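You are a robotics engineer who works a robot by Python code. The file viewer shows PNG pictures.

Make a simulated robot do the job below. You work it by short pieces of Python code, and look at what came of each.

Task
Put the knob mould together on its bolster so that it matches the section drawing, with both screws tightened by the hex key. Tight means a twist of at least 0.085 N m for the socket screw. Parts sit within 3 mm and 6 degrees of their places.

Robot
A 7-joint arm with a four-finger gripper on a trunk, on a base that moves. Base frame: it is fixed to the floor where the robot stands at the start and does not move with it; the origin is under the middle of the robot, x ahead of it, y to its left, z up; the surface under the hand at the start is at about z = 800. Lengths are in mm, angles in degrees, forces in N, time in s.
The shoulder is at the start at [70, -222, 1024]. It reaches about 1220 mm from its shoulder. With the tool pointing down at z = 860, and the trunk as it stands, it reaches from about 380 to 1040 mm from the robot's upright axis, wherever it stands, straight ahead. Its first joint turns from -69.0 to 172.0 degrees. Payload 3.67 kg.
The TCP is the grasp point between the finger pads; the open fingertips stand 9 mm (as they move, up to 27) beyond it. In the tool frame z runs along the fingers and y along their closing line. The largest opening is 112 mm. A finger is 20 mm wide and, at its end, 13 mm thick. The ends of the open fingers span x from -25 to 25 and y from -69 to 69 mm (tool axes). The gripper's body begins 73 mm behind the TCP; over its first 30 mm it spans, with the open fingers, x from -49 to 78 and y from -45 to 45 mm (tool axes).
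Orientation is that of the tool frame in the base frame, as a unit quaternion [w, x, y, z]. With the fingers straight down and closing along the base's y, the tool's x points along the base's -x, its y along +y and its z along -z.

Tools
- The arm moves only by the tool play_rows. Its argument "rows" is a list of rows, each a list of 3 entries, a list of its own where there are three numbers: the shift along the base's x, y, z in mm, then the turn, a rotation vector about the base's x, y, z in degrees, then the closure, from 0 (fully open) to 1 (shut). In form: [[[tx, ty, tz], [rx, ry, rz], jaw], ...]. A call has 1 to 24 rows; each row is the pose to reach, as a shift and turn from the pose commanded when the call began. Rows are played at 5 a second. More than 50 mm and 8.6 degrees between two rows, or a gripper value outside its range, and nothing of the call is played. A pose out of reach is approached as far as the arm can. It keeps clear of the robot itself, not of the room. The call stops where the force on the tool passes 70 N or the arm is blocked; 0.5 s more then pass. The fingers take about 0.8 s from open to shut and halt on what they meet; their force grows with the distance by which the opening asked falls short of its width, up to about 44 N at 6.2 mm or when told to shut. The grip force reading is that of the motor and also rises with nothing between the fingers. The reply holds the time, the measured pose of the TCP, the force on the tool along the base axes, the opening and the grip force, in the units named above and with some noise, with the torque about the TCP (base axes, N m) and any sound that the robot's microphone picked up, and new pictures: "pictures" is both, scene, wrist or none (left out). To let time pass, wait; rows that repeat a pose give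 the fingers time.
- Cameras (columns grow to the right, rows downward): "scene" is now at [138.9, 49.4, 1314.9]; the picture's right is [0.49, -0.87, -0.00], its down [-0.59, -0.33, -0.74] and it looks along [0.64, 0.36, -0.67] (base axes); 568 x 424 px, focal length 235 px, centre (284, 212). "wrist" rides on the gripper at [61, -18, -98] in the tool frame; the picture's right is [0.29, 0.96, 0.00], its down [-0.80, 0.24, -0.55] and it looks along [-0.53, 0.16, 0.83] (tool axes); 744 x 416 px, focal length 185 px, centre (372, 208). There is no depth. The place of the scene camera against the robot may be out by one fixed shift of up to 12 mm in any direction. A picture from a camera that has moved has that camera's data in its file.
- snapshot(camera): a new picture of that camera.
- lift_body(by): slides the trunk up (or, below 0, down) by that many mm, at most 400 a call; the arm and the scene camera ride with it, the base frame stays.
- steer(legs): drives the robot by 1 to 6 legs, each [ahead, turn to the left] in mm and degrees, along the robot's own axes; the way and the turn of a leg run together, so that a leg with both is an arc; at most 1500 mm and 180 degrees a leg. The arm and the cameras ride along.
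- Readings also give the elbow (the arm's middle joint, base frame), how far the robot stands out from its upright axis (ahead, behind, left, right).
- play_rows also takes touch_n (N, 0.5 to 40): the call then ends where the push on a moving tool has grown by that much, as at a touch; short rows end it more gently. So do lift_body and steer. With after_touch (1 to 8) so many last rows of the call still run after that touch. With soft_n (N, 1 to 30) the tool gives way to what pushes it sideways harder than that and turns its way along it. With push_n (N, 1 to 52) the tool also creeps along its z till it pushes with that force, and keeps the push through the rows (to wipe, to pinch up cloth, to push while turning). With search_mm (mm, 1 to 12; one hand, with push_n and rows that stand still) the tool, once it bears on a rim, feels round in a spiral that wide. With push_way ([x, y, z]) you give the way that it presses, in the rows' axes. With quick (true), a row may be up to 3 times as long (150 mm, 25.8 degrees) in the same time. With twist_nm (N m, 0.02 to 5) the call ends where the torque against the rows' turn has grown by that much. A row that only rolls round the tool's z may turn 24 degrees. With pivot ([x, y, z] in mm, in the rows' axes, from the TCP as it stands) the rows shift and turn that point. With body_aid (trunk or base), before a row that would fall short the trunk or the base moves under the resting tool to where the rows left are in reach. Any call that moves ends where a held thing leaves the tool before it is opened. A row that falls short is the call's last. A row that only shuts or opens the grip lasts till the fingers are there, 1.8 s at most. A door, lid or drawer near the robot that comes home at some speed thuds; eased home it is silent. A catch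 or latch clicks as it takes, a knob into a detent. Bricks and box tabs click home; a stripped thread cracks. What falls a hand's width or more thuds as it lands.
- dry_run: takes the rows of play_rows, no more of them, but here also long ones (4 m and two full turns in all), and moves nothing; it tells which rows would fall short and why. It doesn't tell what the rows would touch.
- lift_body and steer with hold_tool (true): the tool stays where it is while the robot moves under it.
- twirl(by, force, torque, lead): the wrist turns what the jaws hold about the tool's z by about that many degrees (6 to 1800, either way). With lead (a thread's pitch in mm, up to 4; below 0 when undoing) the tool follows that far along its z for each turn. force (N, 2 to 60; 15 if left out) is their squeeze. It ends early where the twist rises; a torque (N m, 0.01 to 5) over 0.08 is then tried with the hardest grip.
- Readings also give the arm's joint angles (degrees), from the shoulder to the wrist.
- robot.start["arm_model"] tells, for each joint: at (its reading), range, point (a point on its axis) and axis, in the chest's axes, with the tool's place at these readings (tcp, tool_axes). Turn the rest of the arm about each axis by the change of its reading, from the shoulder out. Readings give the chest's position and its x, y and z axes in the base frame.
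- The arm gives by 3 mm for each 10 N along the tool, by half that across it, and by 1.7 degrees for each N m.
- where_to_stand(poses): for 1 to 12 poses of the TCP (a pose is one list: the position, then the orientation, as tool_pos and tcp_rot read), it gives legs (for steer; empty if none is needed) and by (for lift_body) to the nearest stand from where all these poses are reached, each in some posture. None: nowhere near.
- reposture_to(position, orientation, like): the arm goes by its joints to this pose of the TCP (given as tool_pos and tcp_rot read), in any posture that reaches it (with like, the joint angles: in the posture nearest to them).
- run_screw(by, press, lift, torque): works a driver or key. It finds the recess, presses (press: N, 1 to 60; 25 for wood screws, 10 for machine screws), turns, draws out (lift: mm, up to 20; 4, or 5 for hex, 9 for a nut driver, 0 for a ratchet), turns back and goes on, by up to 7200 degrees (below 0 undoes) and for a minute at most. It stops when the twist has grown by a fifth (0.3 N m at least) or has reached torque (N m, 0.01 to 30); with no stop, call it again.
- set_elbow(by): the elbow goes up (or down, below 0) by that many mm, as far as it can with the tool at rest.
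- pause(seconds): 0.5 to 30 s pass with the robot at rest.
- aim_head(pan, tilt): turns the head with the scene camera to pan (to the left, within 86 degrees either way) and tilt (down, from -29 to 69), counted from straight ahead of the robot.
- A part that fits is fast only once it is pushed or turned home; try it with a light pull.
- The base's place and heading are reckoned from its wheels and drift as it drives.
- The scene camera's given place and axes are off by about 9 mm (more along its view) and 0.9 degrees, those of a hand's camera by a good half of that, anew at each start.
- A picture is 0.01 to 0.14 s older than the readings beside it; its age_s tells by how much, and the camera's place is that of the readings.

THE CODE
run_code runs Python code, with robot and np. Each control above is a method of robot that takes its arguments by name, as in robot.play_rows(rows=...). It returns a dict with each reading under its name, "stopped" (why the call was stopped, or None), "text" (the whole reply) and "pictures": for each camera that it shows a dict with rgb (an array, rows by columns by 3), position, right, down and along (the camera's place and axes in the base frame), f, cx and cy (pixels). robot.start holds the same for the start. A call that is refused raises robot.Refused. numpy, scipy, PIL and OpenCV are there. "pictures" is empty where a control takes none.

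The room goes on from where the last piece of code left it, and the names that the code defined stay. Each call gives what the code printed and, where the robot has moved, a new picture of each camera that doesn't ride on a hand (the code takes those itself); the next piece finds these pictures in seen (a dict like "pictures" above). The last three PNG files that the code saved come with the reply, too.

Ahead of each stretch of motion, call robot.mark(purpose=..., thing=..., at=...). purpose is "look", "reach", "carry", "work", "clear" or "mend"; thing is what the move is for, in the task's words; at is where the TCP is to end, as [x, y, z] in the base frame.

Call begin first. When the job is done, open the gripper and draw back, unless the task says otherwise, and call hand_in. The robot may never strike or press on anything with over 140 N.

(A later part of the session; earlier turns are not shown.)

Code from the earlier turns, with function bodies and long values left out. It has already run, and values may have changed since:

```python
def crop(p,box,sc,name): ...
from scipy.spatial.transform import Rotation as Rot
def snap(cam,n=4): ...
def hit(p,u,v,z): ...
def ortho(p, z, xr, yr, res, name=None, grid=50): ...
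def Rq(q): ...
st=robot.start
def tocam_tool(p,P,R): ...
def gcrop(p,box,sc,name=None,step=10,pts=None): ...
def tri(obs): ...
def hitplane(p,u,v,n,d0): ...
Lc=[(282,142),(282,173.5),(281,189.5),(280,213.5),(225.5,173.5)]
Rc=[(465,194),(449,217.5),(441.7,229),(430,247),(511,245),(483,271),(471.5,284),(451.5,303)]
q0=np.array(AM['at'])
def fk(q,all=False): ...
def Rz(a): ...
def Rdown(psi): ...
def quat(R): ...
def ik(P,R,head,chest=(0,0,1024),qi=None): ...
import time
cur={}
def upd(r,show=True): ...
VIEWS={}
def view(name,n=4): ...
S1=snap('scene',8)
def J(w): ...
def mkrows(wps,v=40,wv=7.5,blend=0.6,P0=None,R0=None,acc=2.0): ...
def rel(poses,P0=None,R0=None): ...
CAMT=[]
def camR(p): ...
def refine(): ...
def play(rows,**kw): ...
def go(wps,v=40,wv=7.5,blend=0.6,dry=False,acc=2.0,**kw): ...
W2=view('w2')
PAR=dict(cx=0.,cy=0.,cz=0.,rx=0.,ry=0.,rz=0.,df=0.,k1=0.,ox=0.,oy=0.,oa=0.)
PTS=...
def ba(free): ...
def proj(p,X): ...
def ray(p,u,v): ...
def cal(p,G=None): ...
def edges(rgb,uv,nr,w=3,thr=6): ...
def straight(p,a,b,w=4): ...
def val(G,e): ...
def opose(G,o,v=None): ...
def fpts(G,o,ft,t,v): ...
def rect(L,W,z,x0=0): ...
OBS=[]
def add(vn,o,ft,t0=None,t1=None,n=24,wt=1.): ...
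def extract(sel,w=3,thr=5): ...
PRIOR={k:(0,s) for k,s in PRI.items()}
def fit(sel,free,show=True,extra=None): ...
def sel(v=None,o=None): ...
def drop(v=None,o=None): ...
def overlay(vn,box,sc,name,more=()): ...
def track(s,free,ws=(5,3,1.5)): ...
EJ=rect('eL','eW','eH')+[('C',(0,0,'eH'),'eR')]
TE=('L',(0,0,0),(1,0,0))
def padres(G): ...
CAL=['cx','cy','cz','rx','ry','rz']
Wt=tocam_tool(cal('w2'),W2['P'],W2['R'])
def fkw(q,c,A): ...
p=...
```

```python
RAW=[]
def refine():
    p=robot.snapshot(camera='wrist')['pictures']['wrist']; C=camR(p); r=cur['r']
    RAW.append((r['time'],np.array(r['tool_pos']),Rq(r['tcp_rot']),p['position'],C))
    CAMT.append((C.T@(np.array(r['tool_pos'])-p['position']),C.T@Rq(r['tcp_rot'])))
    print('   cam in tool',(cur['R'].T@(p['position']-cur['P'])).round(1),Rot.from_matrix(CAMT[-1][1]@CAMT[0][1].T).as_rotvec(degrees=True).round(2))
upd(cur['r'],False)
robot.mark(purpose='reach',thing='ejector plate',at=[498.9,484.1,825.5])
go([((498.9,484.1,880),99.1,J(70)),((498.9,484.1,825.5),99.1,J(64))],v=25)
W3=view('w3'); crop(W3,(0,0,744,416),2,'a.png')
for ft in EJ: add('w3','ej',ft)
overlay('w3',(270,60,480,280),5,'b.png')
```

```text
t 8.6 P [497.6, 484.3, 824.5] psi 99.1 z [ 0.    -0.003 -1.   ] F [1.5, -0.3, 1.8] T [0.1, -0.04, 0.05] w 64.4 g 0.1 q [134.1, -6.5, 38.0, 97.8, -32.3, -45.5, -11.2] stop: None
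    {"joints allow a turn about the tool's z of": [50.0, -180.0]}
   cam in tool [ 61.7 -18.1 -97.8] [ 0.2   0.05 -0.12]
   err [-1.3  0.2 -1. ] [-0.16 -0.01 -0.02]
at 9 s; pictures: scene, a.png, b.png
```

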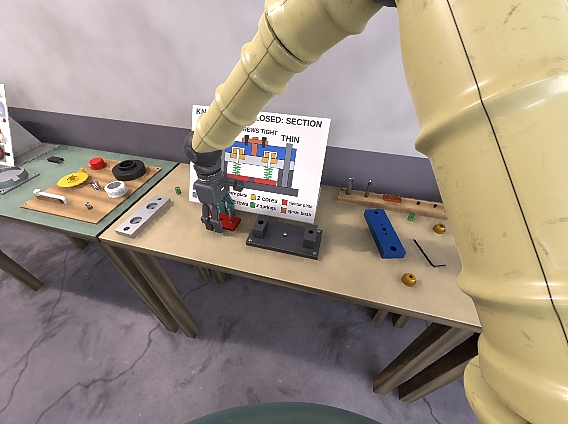

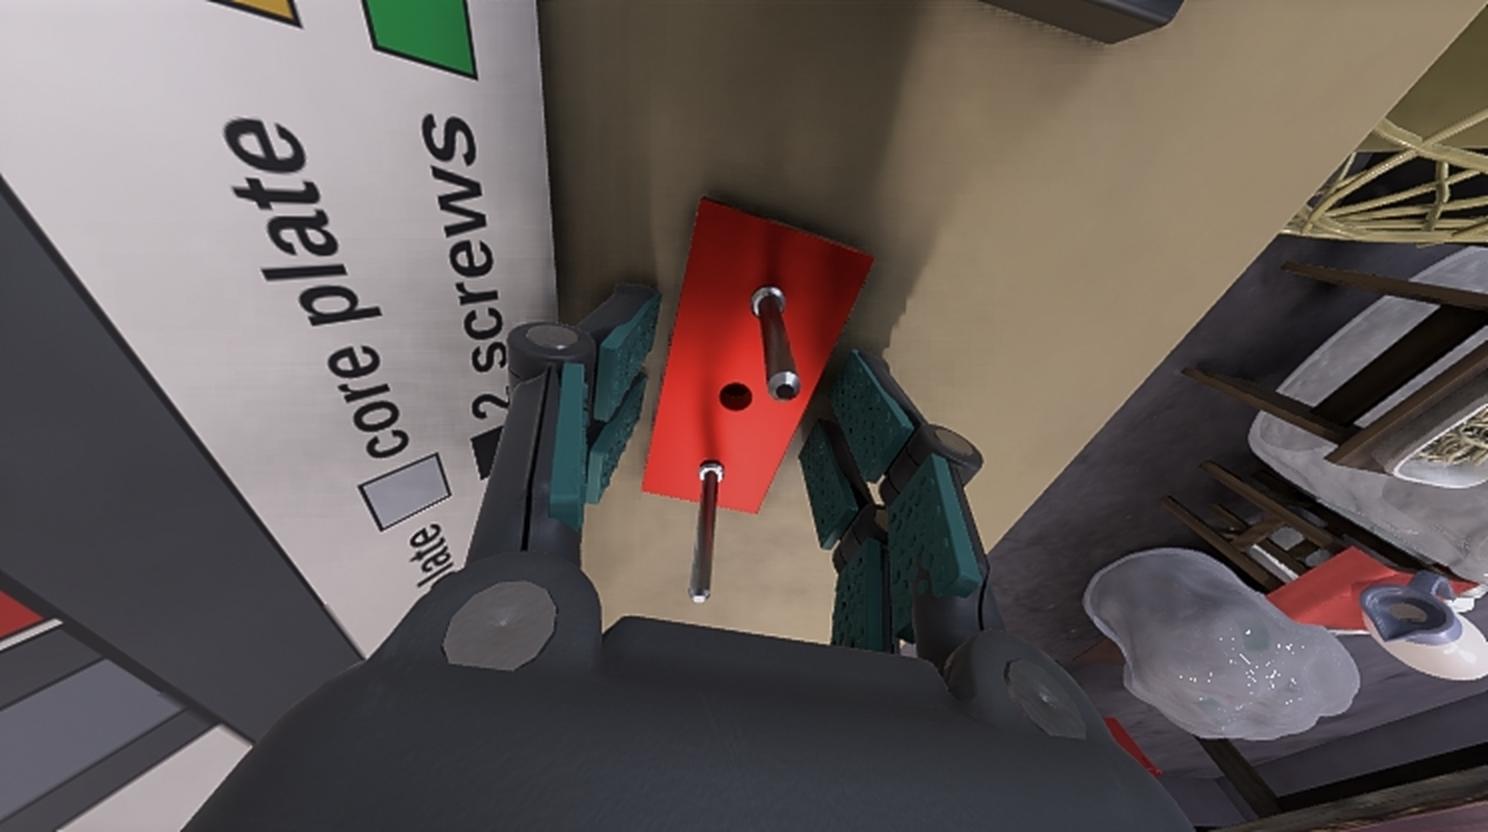

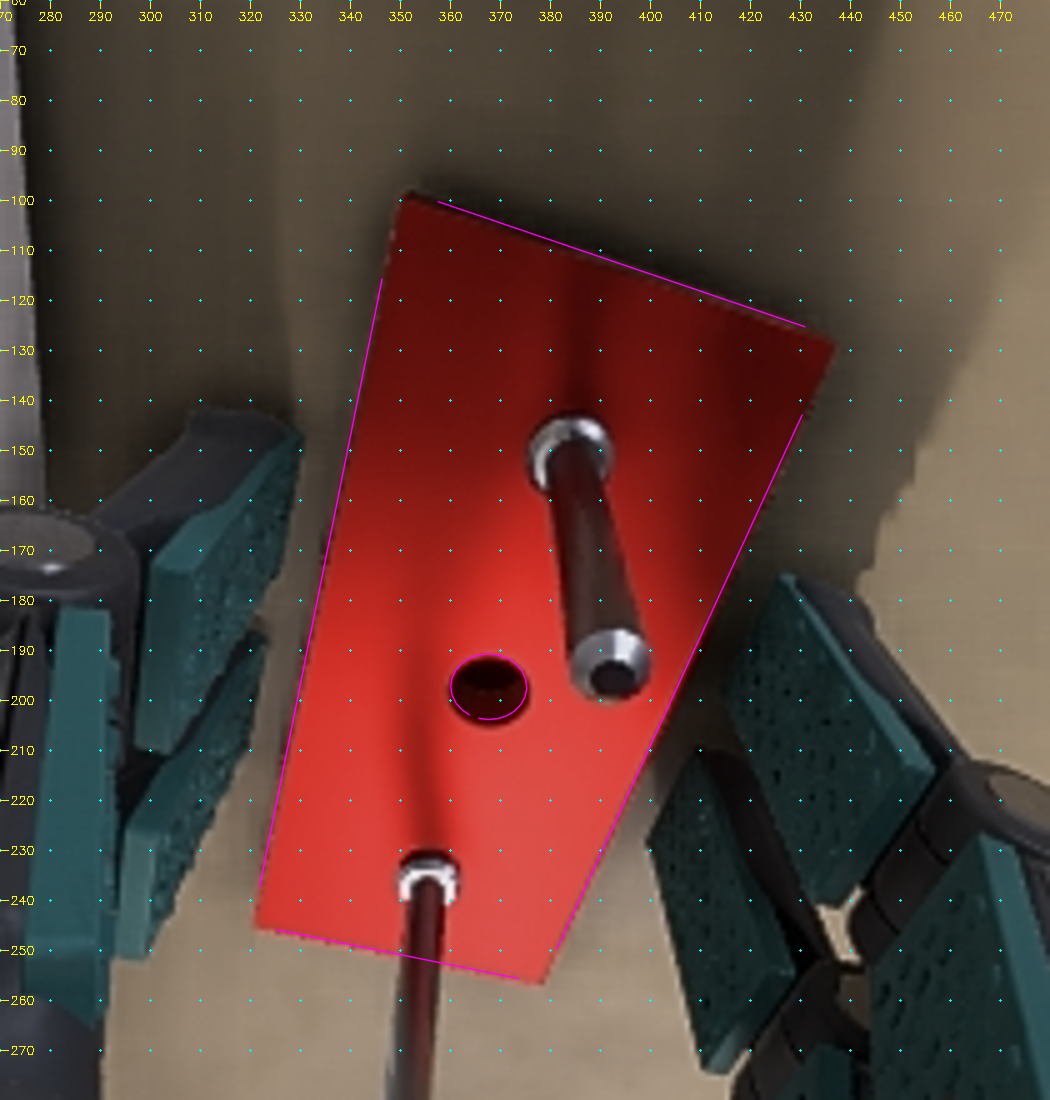

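```python
PAR.update(he0_x=0,he0_y=0,he0_z=-25,he0_a=0)
VIEWS['w3h']=W3
for i in (0,1,2,4): add('w3h','he0',EJ[i])
track(sel('w3h'),['he0_x','he0_y','he0_z','he0_a'],(3,1.5)); drop('w3h')
Wt=tocam_tool(cal('w3'),W3['P'],W3['R']); print(hitplane(Wt,330.5,147,[0,1,0],-32.2),hitplane(Wt,426,175,[0,1,0],32.2))
robot.mark(purpose='reach',thing='ejector plate',at=[498.7,484.2,826])
r=play([[[1,0,1.5],[0,0,0],J(56)],[[1,0,1.5],[0,0,0],J(40)],[[1,0,1.5],[0,0,0],J(40)]])
W4=view('w4'); gcrop(W4,(270,60,480,280),5,'a.png')
```

```text
he0_x=0.16(0.09) he0_y=-0.92(0.07) he0_z=-25.79(0.23) he0_a=0.11(0.13) | mad 0.23
[ 25.94163266 -32.2         19.53774959] [25.48209732 32.2        20.68011902]
t 9.7 P [499.2, 483.5, 826.4] psi 99.1 z [ 0. -0. -1.] F [0.0, 0.1, 4.5] T [0.03, 0.05, 0.04] w 49.8 g 41.0 q [134.2, -6.3, 38.1, 97.8, -32.3, -45.5, -11.3] stop: None
    {'mean force': [-0.52, 0.25, 3.89], "joints allow a turn about the tool's z of": [50.0, -180.0]}
   cam in tool [ 61.3 -18.6 -97.4] [ 0.27  0.1  -0.15]
at 10 s; pictures: scene, a.png
```

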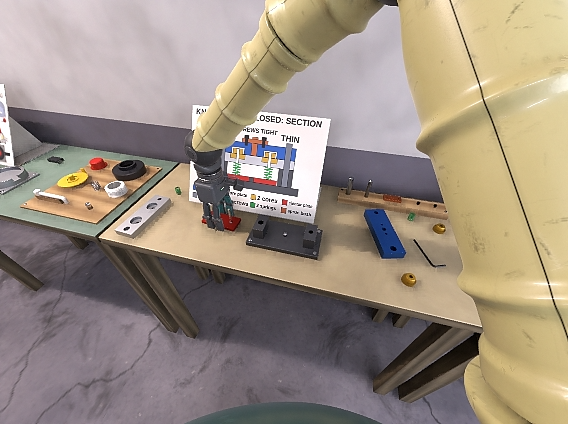

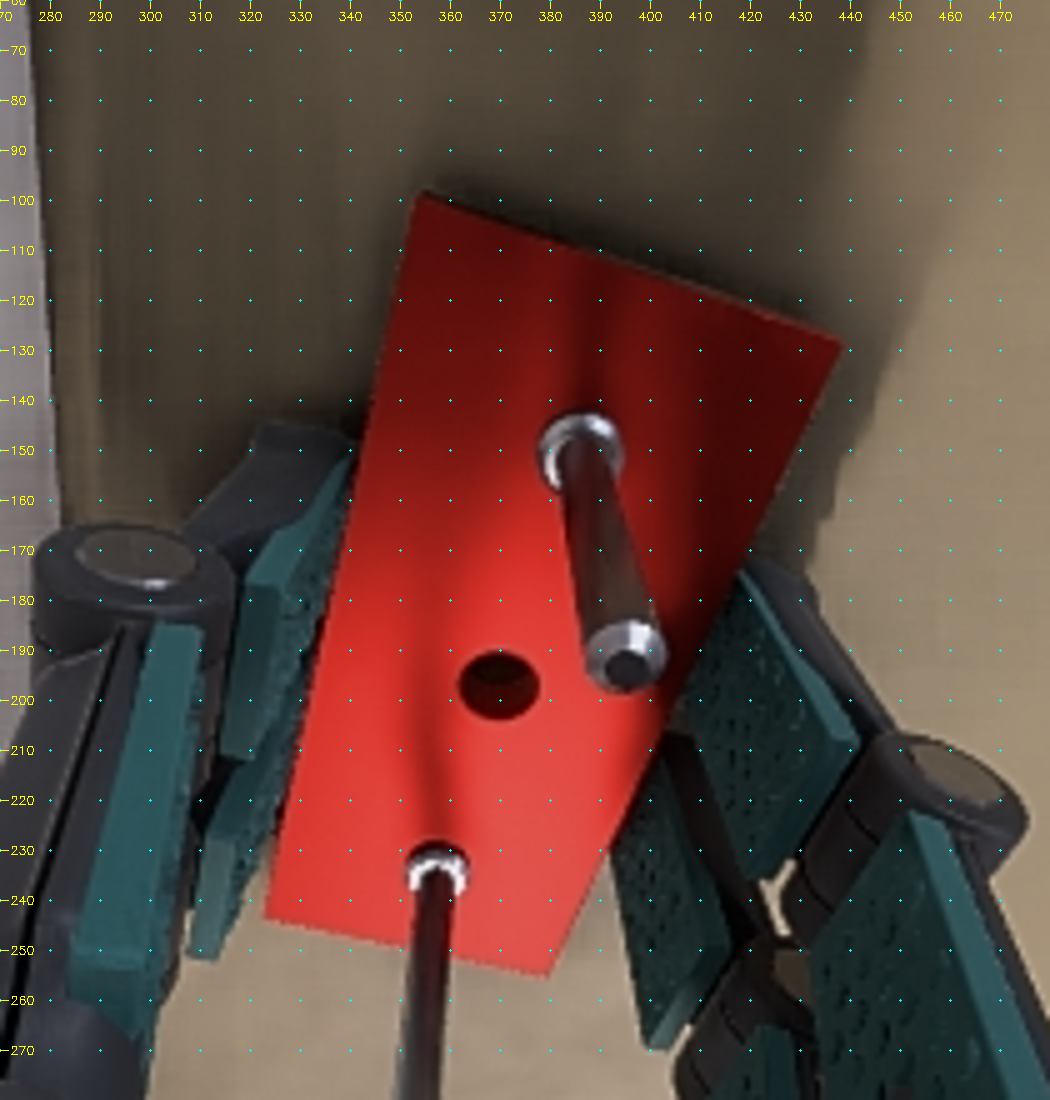

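```python
robot.mark(purpose='carry',thing='ejector plate',at=[530.6,278,843])
go([((499,483.5,900),100,None),((530.6,278,905),103.9,None)],v=35,blend=1.0)
W5=view('w5'); crop(W5,(0,0,744,416),2,'a.png'); gcrop(W5,(260,40,500,300),4,'b.png',step=20)
```

```text
t 12.4 P [532.2, 279.6, 904.0] psi 103.9 z [ 0.001  0.004 -1.   ] F [-0.7, 0.5, -1.3] T [0.01, -0.03, 0.02] w 49.8 g 40.7 q [148.5, 12.8, 32.7, 119.7, -38.6, -44.7, -18.9] stop: None
    {"joints allow a turn about the tool's z of": [140.0, -180.0]}
   cam in tool [ 61.  -17.1 -98. ] [ 0.27  0.1  -0.18]
   err [ 1.6  1.6 -1. ] [ 0.25 -0.05 -0.  ]
at 12 s; pictures: scene, a.png, b.png
```

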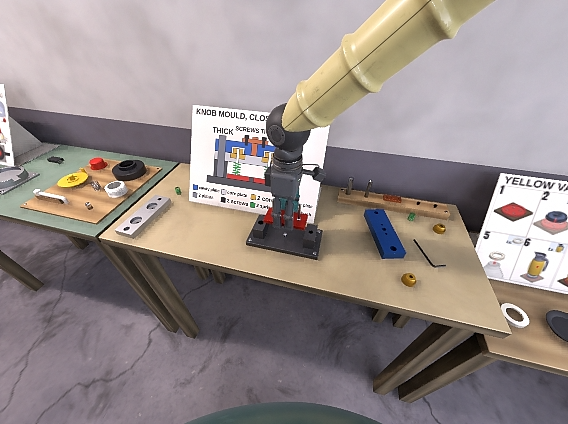

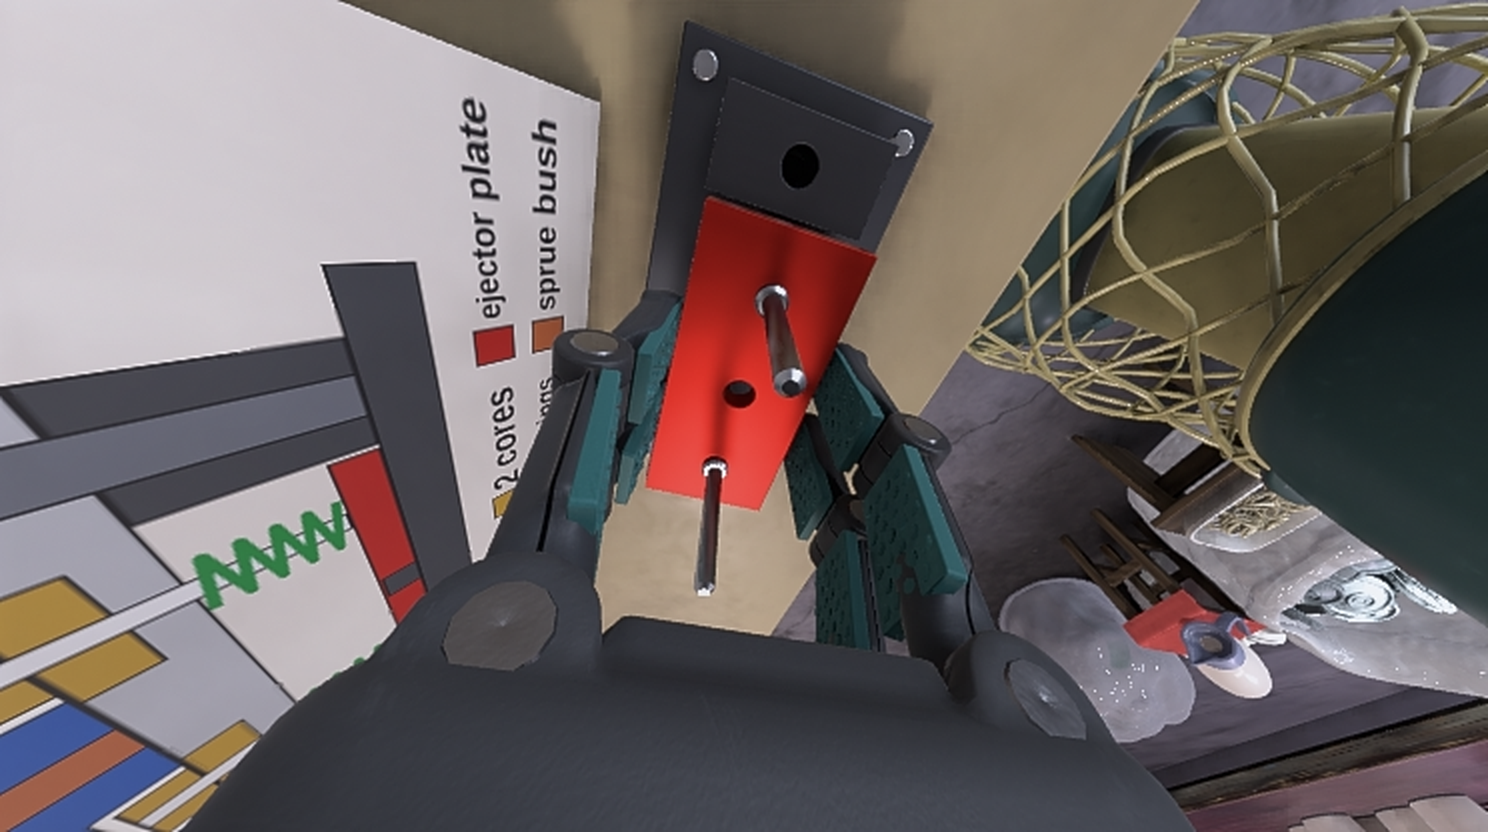

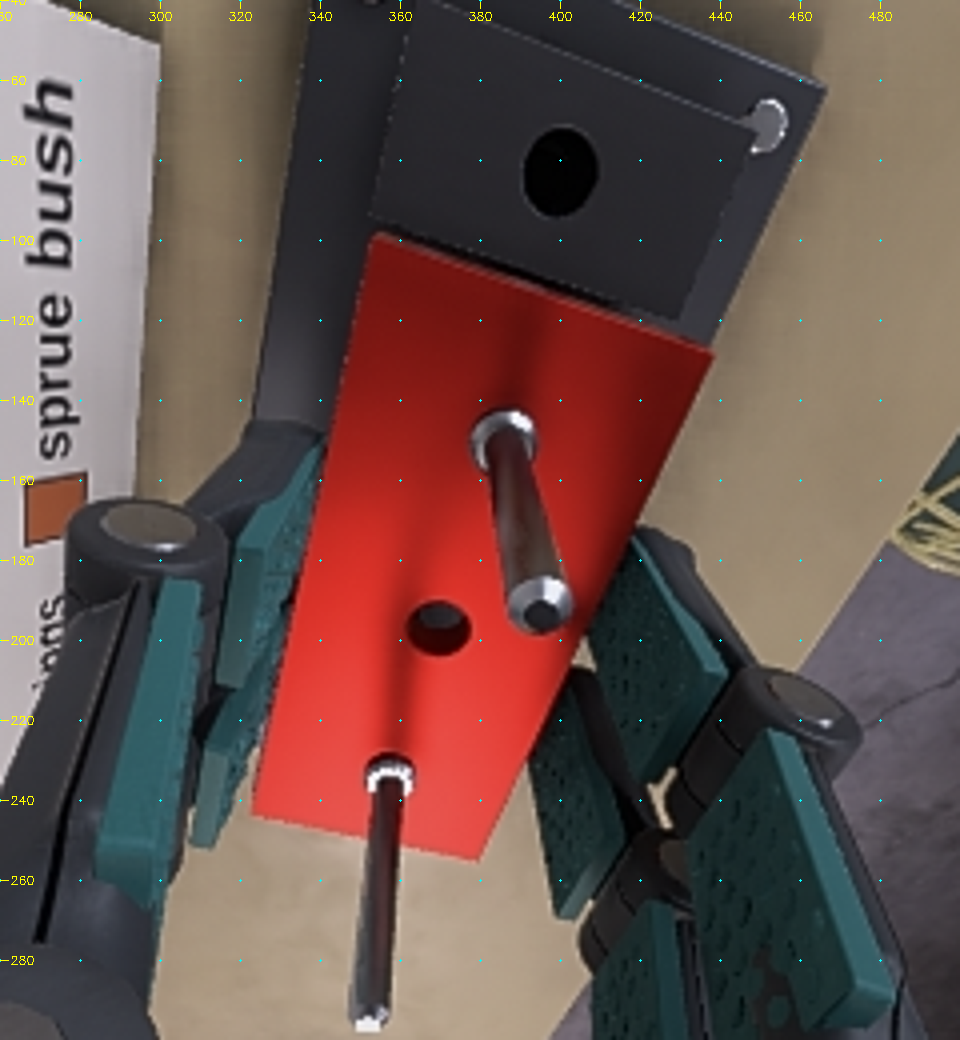

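```python
TN=np.array([61.,-18.,-97.8]); U_,_,V_=np.linalg.svd(np.array([[0.289,0.9573,0],[-0.7974,0.2407,-0.5533],[-0.5296,0.16,0.833]]).T); RN=U_@V_
def fuse(P,R,p):
    R2=camR(p)@RN.T; Rm=Rot.from_matrix([R,R2]).mean().as_matrix(); return (P+p['position']-Rm@TN)/2,Rm
VIEWS.pop('w3h',None); VIEWS['w2']['P']=np.array([501.1,485.1,905.6])
def reg(name,p):
    p['Pt'],p['Rt']=p['P'],p['R']; p['P'],p['R']=fuse(p['Pt'],p['Rt'],p); p['name']=name; VIEWS[name]=p
    for k,s in zip('xyzabc',(.6,.6,.6,.08,.08,.08)): PAR[f'v{name}_{k}']=0.; PRIOR[f'v{name}_{k}']=(0,s)
for k,p in VIEWS.items(): reg(k,p)
def vfree(*ns): return [f'v{n}_{k}' for n in ns for k in 'xyzabc']
def cal(p,G=None):
    G=PAR if G is None else G
    if isinstance(p,str): p=VIEWS[p]
    d=[G[k] for k in vfree(p['name'])]; q=dict(p)
    P=p['P']+d[:3]; R=Rot.from_rotvec(np.radians(d[3:])).as_matrix()@p['R']
    if p.get('odo'): Z=Rz(G['oa']); P=Z@P+[G['ox'],G['oy'],0]; R=Z@R
    C=R@RN@Rot.from_rotvec(np.radians([G['rx'],G['ry'],G['rz']])).as_matrix()
    q.update(P=P,R=R,position=P+R@(TN+[G['cx'],G['cy'],G['cz']]),right=C[:,0],down=C[:,1],along=C[:,2],f=p['f']+G['df']); return q
def view(name,n=4):
    p=snap('wrist',n); p['P']=np.array(cur['r']['tool_pos']); p['R']=Rq(cur['r']['tcp_rot']); p['w']=cur['w']; reg(name,p); return p
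def camtool(G=None): v=cal('w2',G); return tocam_tool(v,v['P'],v['R'])
def padres(G):
    Wt=camtool(G); xs=[G['pd1'],G['pd2'],-G['pd2'],-G['pd1']]
    L=np.array([(x,-G['pdy'],G['pdz']) for x in xs]+[(xs[0],-G['pdy'],G['pdz2'])]); R=np.array([(x,G['pdy'],G['pdz']) for x in xs]+[(x,G['pdy'],G['pdz2']) for x in xs])
    return np.r_[(proj(Wt,L)-Lc).ravel(),(proj(Wt,R)-Rc).ravel()]/1.0
PAR.update(cx=.8,cy=.2,cz=1.0,tz=799.3); PRIOR['pdz']=(8,1)
PAR.update(b_x=530.6,b_y=278,b_z=0,b_a=103.9,bL=203,bW=100,bH=14,bH2=50,bkL=30,bkW=60,bR1=7.7,bR2=5.7,he_x=0,he_y=0,he_z=-27,he_a=0,he_p=0,he_q=0)
PRIOR.update(he_y=(0,.2),he_a=(0,.1),he_p=(0,.4),he_q=(0,.4))
BB=rect('bL','bW','bH'); BK2=rect('bkL','bkW','bH2','-pS'); BK1=rect('bkL','bkW','bH2','pS'); BH1=('C',('pS',0,'bH2'),'bR1'); BH2=('C',('-pS',0,'bH2'),'bR2')
add('w5','b',BB[1]); add('w5','b',BB[0],.72,.97); add('w5','b',BB[2],.03,.5); add('w5','b',BH2)
add('w1','b',BH1); add('w1','b',BB[2],.4,.97); add('w0','b',BH1); add('w0','b',BH2,.55,.95)
add('w2','b',BB[0],.02,.2)
for i in (0,2,3,4): add('w5','he',EJ[i]); add('w3','ej',EJ[i])
drop('w3'); [add('w3','ej',EJ[i]) for i in (0,2,3,4)]
overlay('w5',(260,0,500,280),4,'a.png'); overlay('w1',(180,0,400,150),5,'b.png'); overlay('w0',(400,0,620,100),5,'c.png')
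```

```text
at 12 s; pictures: a.png, b.png, c.png
```

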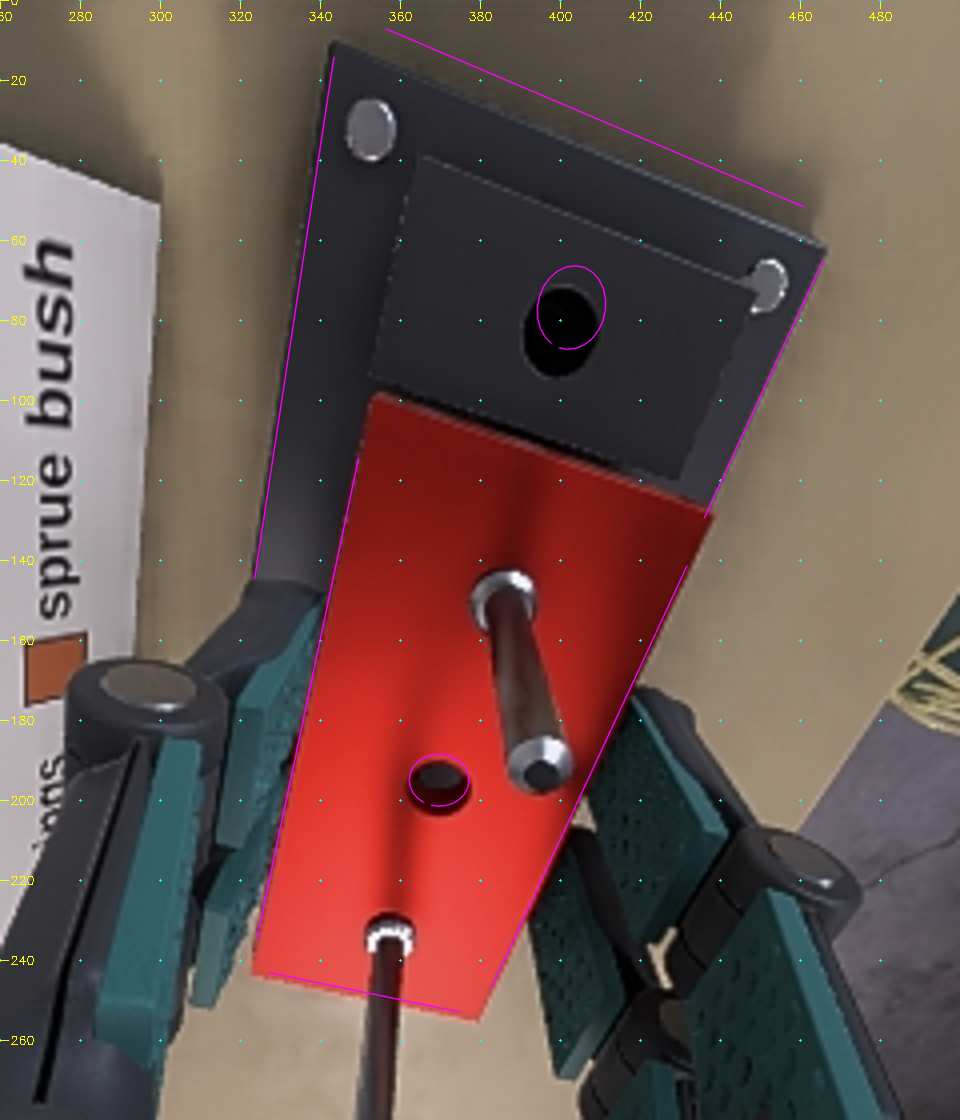

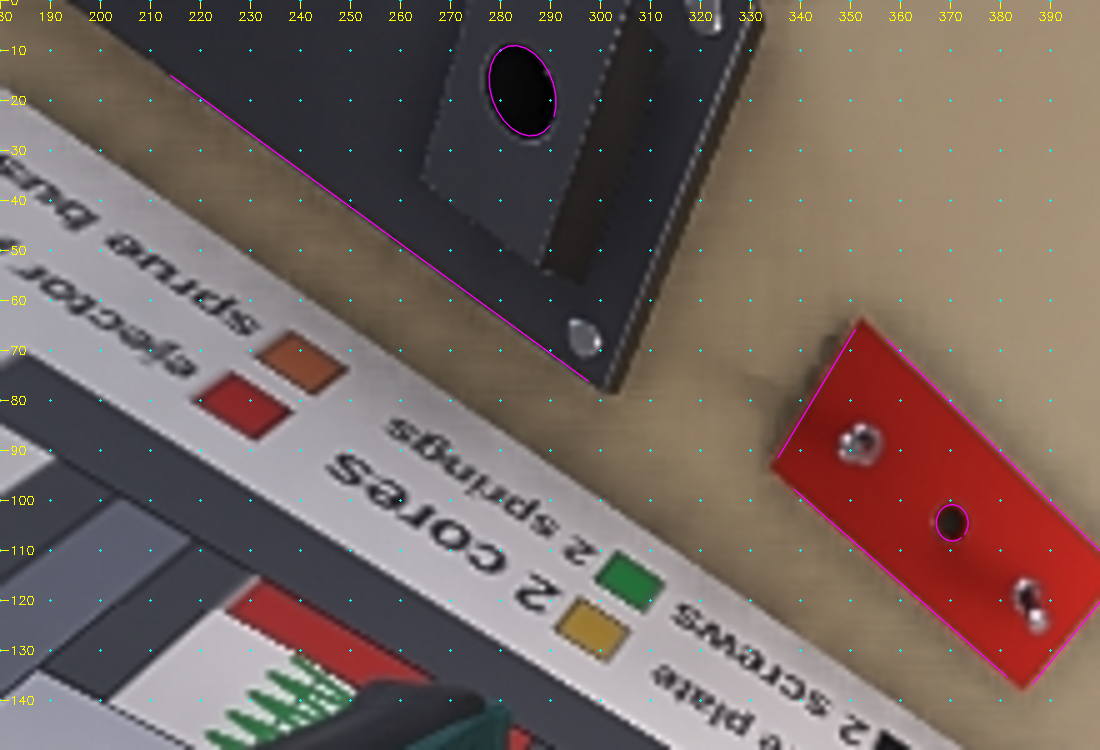

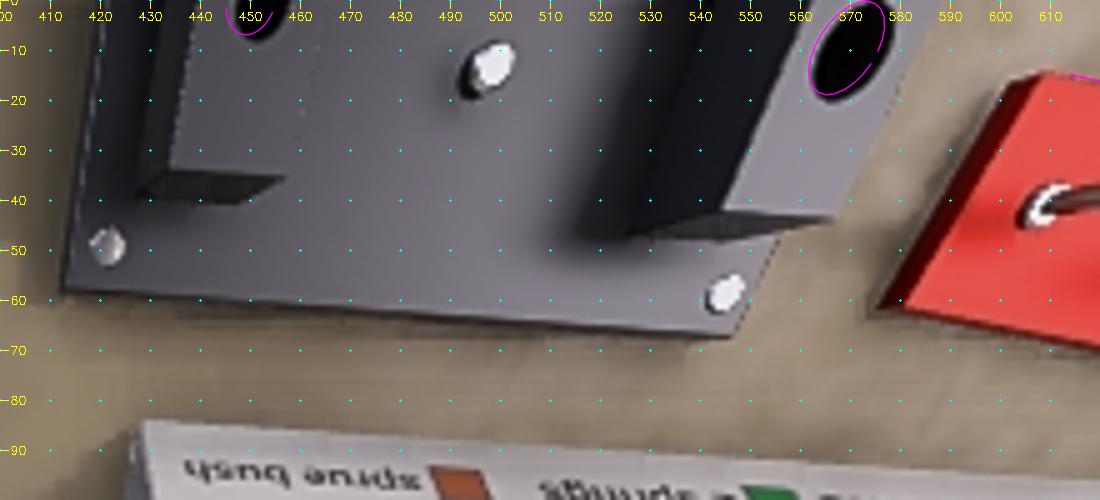

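```python
PAR.update(b_x=530.0,b_y=280.5,bL=196,he_x=1.5,bR1=8.3,bR2=6.3)
add('w1','b',BB[3],.03,.8); add('w0','b',BB[3],.03,.15); add('w0','b',BB[2]); add('w2','b',('L',('bL/2','-bW/2',0),('bL/2','bW/2',0)))
add('w5','te',TE,-190,30,40)
t0=time.time()
for vn in ('w0','w1','w2','w3'): track([b for b in sel(vn) if b['o']!='b'],vfree(vn),(3,))
free=CAL+['ox','oy','oa','tz','ej_x','ej_y','ej_a','eL','eW','eR','cp_x','cp_y','cp_a','pL','pW','cpH','pS','cpR1','cpR2','te_x','te_a','pd1','pd2','pdz','pdy','pdz2','b_x','b_y','b_a','bL','bW','bH','bH2','bR1','bR2','he_x','he_y','he_z','he_a','he_p','he_q']+vfree('w1','w2','w3','w5')
for w in (3,2,1.5):
    extract(OBS,w); fit(OBS,free,extra=padres,show=w==1.5)
print(time.time()-t0)
for o in OBS: print(o['v'],o['o'],o['ft'][0],len(o['t']),np.median(o['res']).round(2),np.median(abs(o['res'])).round(2),end=' | ')
v=cal('w5'); print(); print(opose(PAR,'he',v)[1],opose(PAR,'b')[1])
ts=np.linspace(0,1,2)
overlay('w5',(260,0,500,280),4,'a.png',[fpts(PAR,'b',f,ts,v) for f in BK2])
```

```text
vw0_x=-0.13(0.45) vw0_y=-0.56(0.51) vw0_z=-0.37(0.52) vw0_a=-0.06(0.06) vw0_b=-0.01(0.07) vw0_c=0.05(0.06) | mad 0.13
vw1_x=-0.34(0.30) vw1_y=0.16(0.29) vw1_z=0.41(0.26) vw1_a=0.02(0.06) vw1_b=-0.00(0.06) vw1_c=-0.02(0.03) | mad 0.09
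vw2_x=0.10(0.12) vw2_y=-0.51(0.11) vw2_z=-1.21(0.18) vw2_a=-0.01(0.03) vw2_b=0.03(0.06) vw2_c=-0.02(0.03) | mad 0.12
vw3_x=0.56(0.08) vw3_y=-1.28(0.18) vw3_z=-1.04(0.20) vw3_a=-0.01(0.07) vw3_b=-0.00(0.08) vw3_c=-0.02(0.07) | mad 0.11
cx=1.09(0.34) cy=0.15(0.24) cz=2.97(1.13) rx=0.06(0.08) ry=0.33(0.08) rz=0.26(0.09) ox=-1.84(0.87) oy=2.06(1.02) oa=0.23(0.07) tz=799.52(1.27) ej_x=499.07(0.37) ej_y=484.48(0.49) ej_a=99.18(0.14) eL=108.01(0.35) eW=49.75(0.18) eR=5.47(0.05) cp_x=402.18(0.73) cp_y=703.99(0.99) cp_a=190.71(0.16) pL=170.81(0.55) pW=59.21(0.36) cpH=17.94(0.64) pS=70.15(0.19) cpR1=7.60(0.16) cpR2=5.56(0.17) te_x=391.95(0.62) te_a=103.86(0.12) pd1=24.63(0.24) pd2=5.32(0.24) pdz=7.88(0.98) pdy=56.17(0.26) pdz2=-37.28(1.08) b_x=530.27(0.44) b_y=280.91(0.50) b_a=103.86(0.12) bL=197.64(0.53) bW=98.32(0.32) bH=16.67(0.39) bH2=49.81(0.45) bR1=8.11(0.11) bR2=6.14(0.07) he_x=0.42(0.40) he_y=0.13(0.14) he_z=-26.93(1.19) he_a=0.02(0.09) he_p=-0.02(0.32) he_q=0.17(0.21) vw1_x=-0.16(0.45) vw1_y=0.68(0.44) vw1_z=-0.58(0.43) vw1_a=0.02(0.07) vw1_b=0.00(0.07) vw1_c=0.03(0.05) vw2_x=0.09(0.35) vw2_y=-0.19(0.37) vw2_z=0.10(0.33) vw2_a=0.02(0.07) vw2_b=-0.03(0.07) vw2_c=0.03(0.05) vw3_x=0.47(0.35) vw3_y=-0.47(0.37) vw3_z=0.21(0.43) vw3_a=0.00(0.08) vw3_b=-0.00(0.08) vw3_c=-0.02(0.07) vw5_x=-0.33(0.45) vw5_y=-0.11(0.47) vw5_z=-0.17(0.39) vw5_a=-0.03(0.07) vw5_b=0.03(0.07) vw5_c=-0.00(0.07) | mad 0.09
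25.331989765167236
w1 ej L 24 0.07 0.07 | w1 ej L 24 0.18 0.18 | w1 ej L 24 0.15 0.15 | w1 ej L 24 0.03 0.07 | w1 ej C 24 0.42 0.42 | w2 ej L 24 -0.05 0.05 | w2 ej L 24 -0.95 0.95 | w2 ej L 24 -0.15 0.15 | w2 ej L 23 -0.03 0.14 | w2 ej C 24 0.11 0.14 | w0 ej L 24 -0.07 0.14 | w0 ej L 23 -0.0 0.07 | w0 ej C 24 0.13 0.13 | w1 cp L 24 -0.04 0.09 | w1 cp L 23 -0.07 0.14 | w1 cp L 24 -0.01 0.08 | w1 cp C 24 -0.01 0.09 | w1 cp C 24 0.01 0.06 | w2 cp L 24 0.08 0.1 | w2 cp L 24 0.03 0.1 | w2 cp L 24 0.07 0.13 | w2 cp L 24 -0.02 0.04 | w2 cp C 24 0.1 0.1 | w2 cp C 24 0.03 0.08 | w2 te L 40 0.02 0.06 | w1 te L 35 -0.01 0.06 | w5 b L 22 0.03 0.04 | w5 b L 21 -0.02 0.04 | w5 b L 23 -0.1 0.12 | w5 b C 24 0.04 0.09 | w1 b C 24 0.17 0.2 | w1 b L 24 -0.02 0.07 | w0 b C 18 -0.06 0.06 | w0 b C 23 -0.05 0.06 | w2 b L 13 0.02 0.03 | w5 he L 23 -0.01 0.07 | w5 he L 24 0.01 0.16 | w5 he L 22 0.07 0.11 | w5 he C 24 -0.12 0.12 | w3 ej L 24 0.06 0.15 | w3 ej L 24 -0.0 0.14 | w3 ej L 21 0.07 0.08 | w3 ej C 24 -0.11 0.12 | w1 b L 24 0.08 0.09 | w0 b L 24 0.07 0.07 | w0 b L 24 0.08 0.08 | w2 b L 23 -0.17 0.17 | w5 te L 35 0.01 0.08 | 
[531.22674477 279.99567428 877.0489142 ] [530.26846165 280.90965278 799.5216455 ]
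at 12 s; pictures: a.png
```

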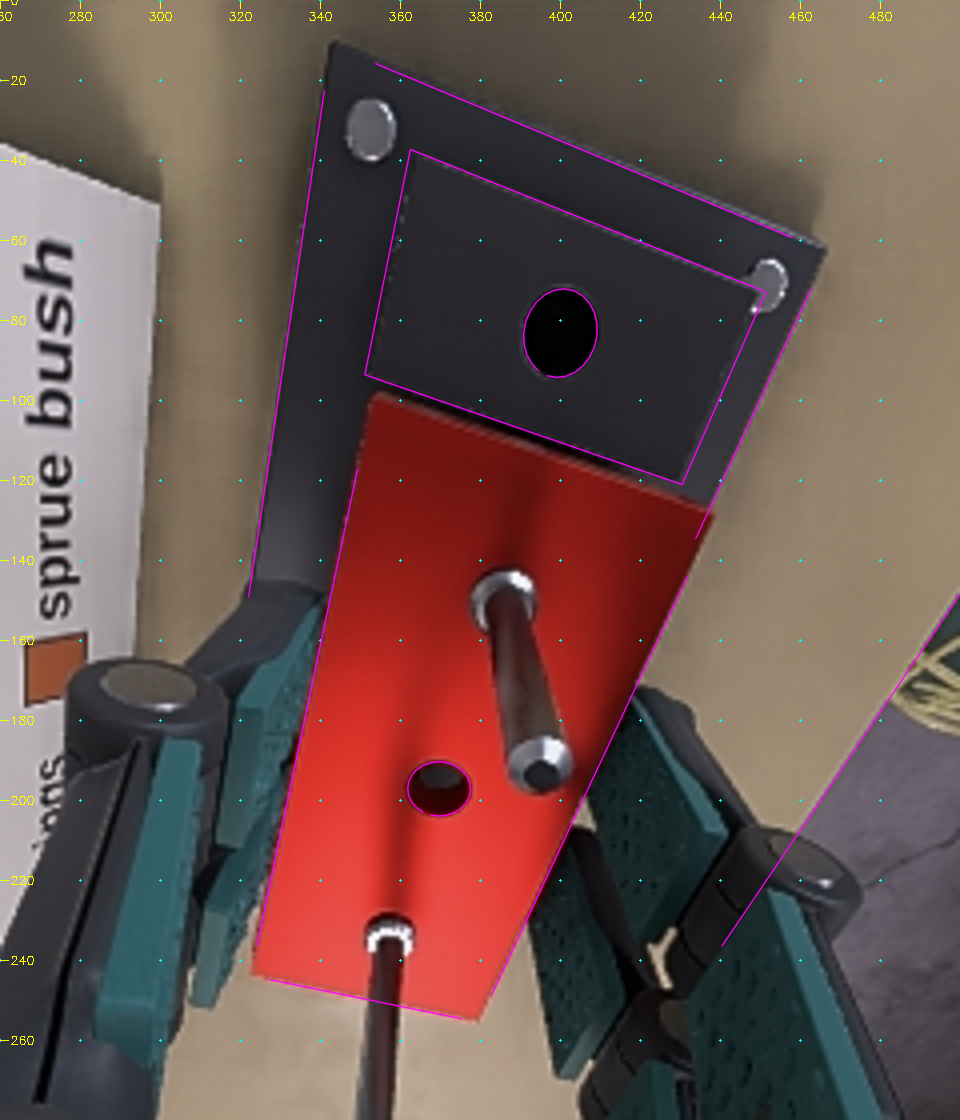

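```python
def lower(dxy,dz,touch=5,first=15,rot=(0,0,0),step=5,**kw):
    n=min(24,max(2,int(np.ceil(abs(dz)/step)))); rows=[]
    for k in range(1,n+1):
        z=dz*k/n; f=min(1,abs(z)/first); rows.append([[float(dxy[0]*f),float(dxy[1]*f),float(z)],[float(a*f) for a in rot],cur['jaw']])
    return play(rows,touch_n=touch,**kw) if touch else play(rows,**kw)
robot.mark(purpose='carry',thing='ejector plate',at=[531,280.5,841])
r=lower((-1.0,0.9),-66,6)
W6=view('w6'); gcrop(W6,(240,0,520,280),4,'a.png',step=20)
```

```text
t 15.9 P [531.1, 279.0, 842.1] psi 103.8 z [ 0.001  0.007 -1.   ] F [-0.2, 2.3, -1.7] T [0.06, 0.0, -0.01] w 49.8 g 40.9 q [144.2, 9.7, 30.1, 120.9, -41.8, -37.7, -16.3] stop: stopped in row 14: the force on the tool changed by as much as was asked; the commanded pose now lies on the row's line, as far along as the tool got
    {"joints allow a turn about the tool's z of": [130.0, -180.0], 'stopped in row 14': "the force on the tool changed by as much as was asked; the commanded pose now lies on the row's line, as far along as the tool got"}
   cam in tool [ 60.7 -17.6 -97.8] [ 0.17  0.09 -0.08]
at 16 s; pictures: scene, a.png
```

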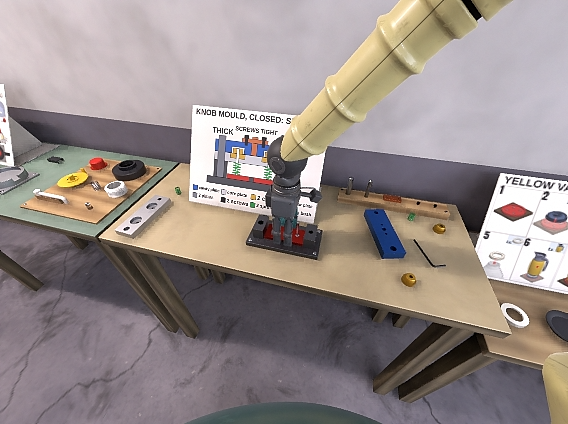

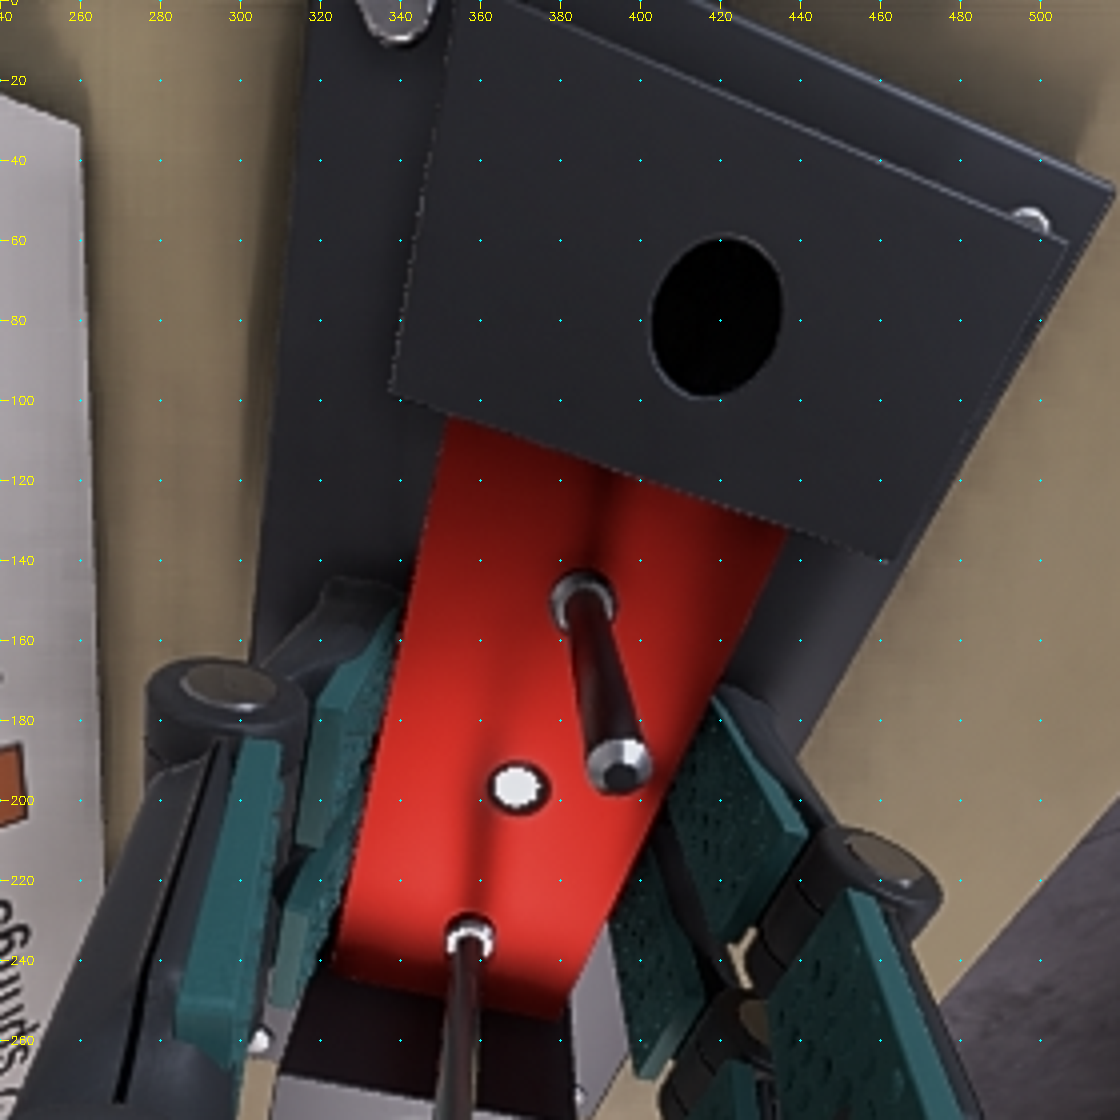

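```python
add('w6','b',BH2); add('w6','b',BB[2],.1,.36); add('w6','b',BB[0],.7,.95); add('w6','b',BB[1],.05,.6)
for i in (0,2,4): add('w6','he',EJ[i],*((.3,.7) if i<4 else (None,None)))
track(sel('w6','b'),vfree('w6'),(4,2)); v=cal('w6'); print(opose(PAR,'he',v)[1],opose(PAR,'b')[1])
sp1,e=tri([(cal('w1'),424,203),(cal('w2'),290,272),(cal('w0'),708,122)]); print(sp1,e)
def tcp_for(X,psi,off): return np.array(X,float)-Rdown(psi)@np.array(off,float)
tgt=tcp_for([sp1[0],sp1[1],885],14,(15,0,0)); print(tgt)
P=cur['P']
wp=[((P[0],P[1],925),103.8,None),((tgt[0]-20,tgt[1]-30,930),20,J(40)),(tgt,14,J(36))]
go(wp,dry=True)
robot.mark(purpose='clear',thing='ejector plate',at=[P[0],P[1],925])
play([[[0,0,-0.5],[0,0,0],J(56)],[[0,0,-0.5],[0,0,0],J(62)]])
```

```text
vw6_x=-0.49(0.09) vw6_y=0.79(0.06) vw6_z=0.51(0.15) vw6_a=-0.01(0.07) vw6_b=0.01(0.06) vw6_c=-0.01(0.06) | mad 0.10
[530.18433283 280.4825122  815.68559337] [530.26846165 280.90965278 799.5216455 ]
[535.90464394 698.24797526 819.23423344] [array([-0.3, -0.1]), array([-0.4,  2.5]), array([-3.2, -0.2])]
[550.45907984 701.8768037  885.        ]
17 every row is in reach
t 17.1 P [531.2, 278.5, 842.6] psi 103.8 z [ 0.004 -0.001 -1.   ] F [0.0, 0.3, -0.4] T [0.0, -0.01, 0.01] w 61.6 g 0.0 q [144.3, 9.4, 30.0, 120.8, -41.8, -38.0, -16.2] stop: None
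    {"joints allow a turn about the tool's z of": [130.0, -180.0]}
   cam in tool [ 60.3 -17.4 -98.2] [ 0.21  0.01 -0.09]
at 17 s; pictures: scene
```

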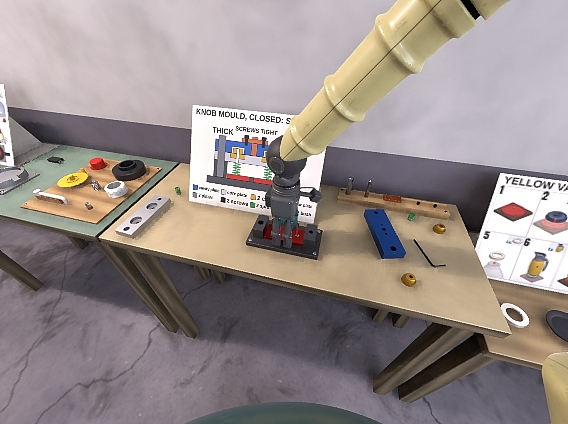

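```python
TA=13.86; UV=np.array([np.cos(np.radians(TA)),np.sin(np.radians(TA)),0]); VV=np.array([-UV[1],UV[0],0]); ZZ=np.array([0,0,1.])
bl=tri([(cal(v),a/2,b/2) for v,(a,b) in PTS['boardL'].items()])[0]; br=tri([(cal('w1'),176,14.5),(cal('w0'),429,84.5),(cal('w5'),300,51),(cal('w6'),260,32)])[0]
print(bl,bl@UV,bl@VV,br,br@UV,br@VV)
def handpts(w):
    g=lambda xs,ys,zs:np.array([(x,y,z) for x in xs for y in ys for z in zs],float)
    return np.r_[g((-25,0,25),(-w/2-13,0,w/2+13),(27,)),g((-28,0,28),(-w/2-26,0,w/2+26),(-25,-45)),g((-49,0,49),(-45,0,45),(-73,-110,-200)),g((50,85),(-42,8),(-80,-125))]
def boardclear(poses):
    m=1e9
    for P,R,j in poses:
        X=handpts(112*(1-j))@R.T+P; u,v_,h=X@UV,X@VV,X[:,2]-800
        d=np.maximum((659+0.6*h-u)*.857,np.maximum(v_-bl@VV,br@VV-v_)); m=min(m,d.min())
    return round(m,1)
P=cur['P']
wp=[((P[0],P[1],930),103.8,None),(650*UV+540*VV+930*ZZ,20,J(40)),(tgt,14,J(34))]
print(boardclear(mkrows(wp,v=10,wv=2)),boardclear([(tgt-[0,0,50],Rdown(14),J(30))]))
```

```text
[521.88243935 641.79860606 802.71632723] 660.4303332744371 498.0948766450698 [623.64820162 233.70770573 804.75546599] 661.4747831217837 77.50795052233826
6.4 6.6
at 17 s; pictures: none, as the robot has not moved
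```

```python
for a in (14,30,45,60,75,90,104,120,140):
    print(a,boardclear([(tcp_for([sp1[0],sp1[1],840],a,(15,0,0)),Rdown(a),J(32))]))
```

```text
14 6.6
30 9.6
45 8.8
60 13.0
75 13.9
90 7.7
104 1.1
120 -4.1
140 7.4
at 17 s; pictures: none, as the robot has not moved
```

```python
tgt=tcp_for([sp1[0],sp1[1],880],65,(15,0,0))
wp=[((P[0],P[1],930),103.8,None),(655*UV+530*VV+930*ZZ,68,J(40)),(tgt,65,J(32))]
print(boardclear(mkrows(wp,v=10,wv=2)))
robot.mark(purpose='reach',thing='spring',at=tgt.tolist())
go(wp,blend=0.7)
W=view('w7'); crop(W,(0,0,744,416),2,'a.png'); gcrop(W,(320,110,420,210),9,'b.png')
```

```text
12.2
t 20.8 P [542.7, 711.3, 881.8] psi 65.2 z [-0.005  0.004 -1.   ] F [0.1, 0.6, -0.7] T [0.04, 0.02, 0.02] w 33.2 g 0.0 q [116.8, -20.7, 42.6, 48.7, -30.5, -72.6, 14.4] stop: None
    {"joints allow a turn about the tool's z of": [0.0, -190.0]}
   cam in tool [ 59.9 -18.6 -97.9] [0.07 0.23 0.03]
   err [ 0.46 -0.54  1.8 ] [0.23 0.28 0.25]
at 21 s; pictures: scene, a.png, b.png
```

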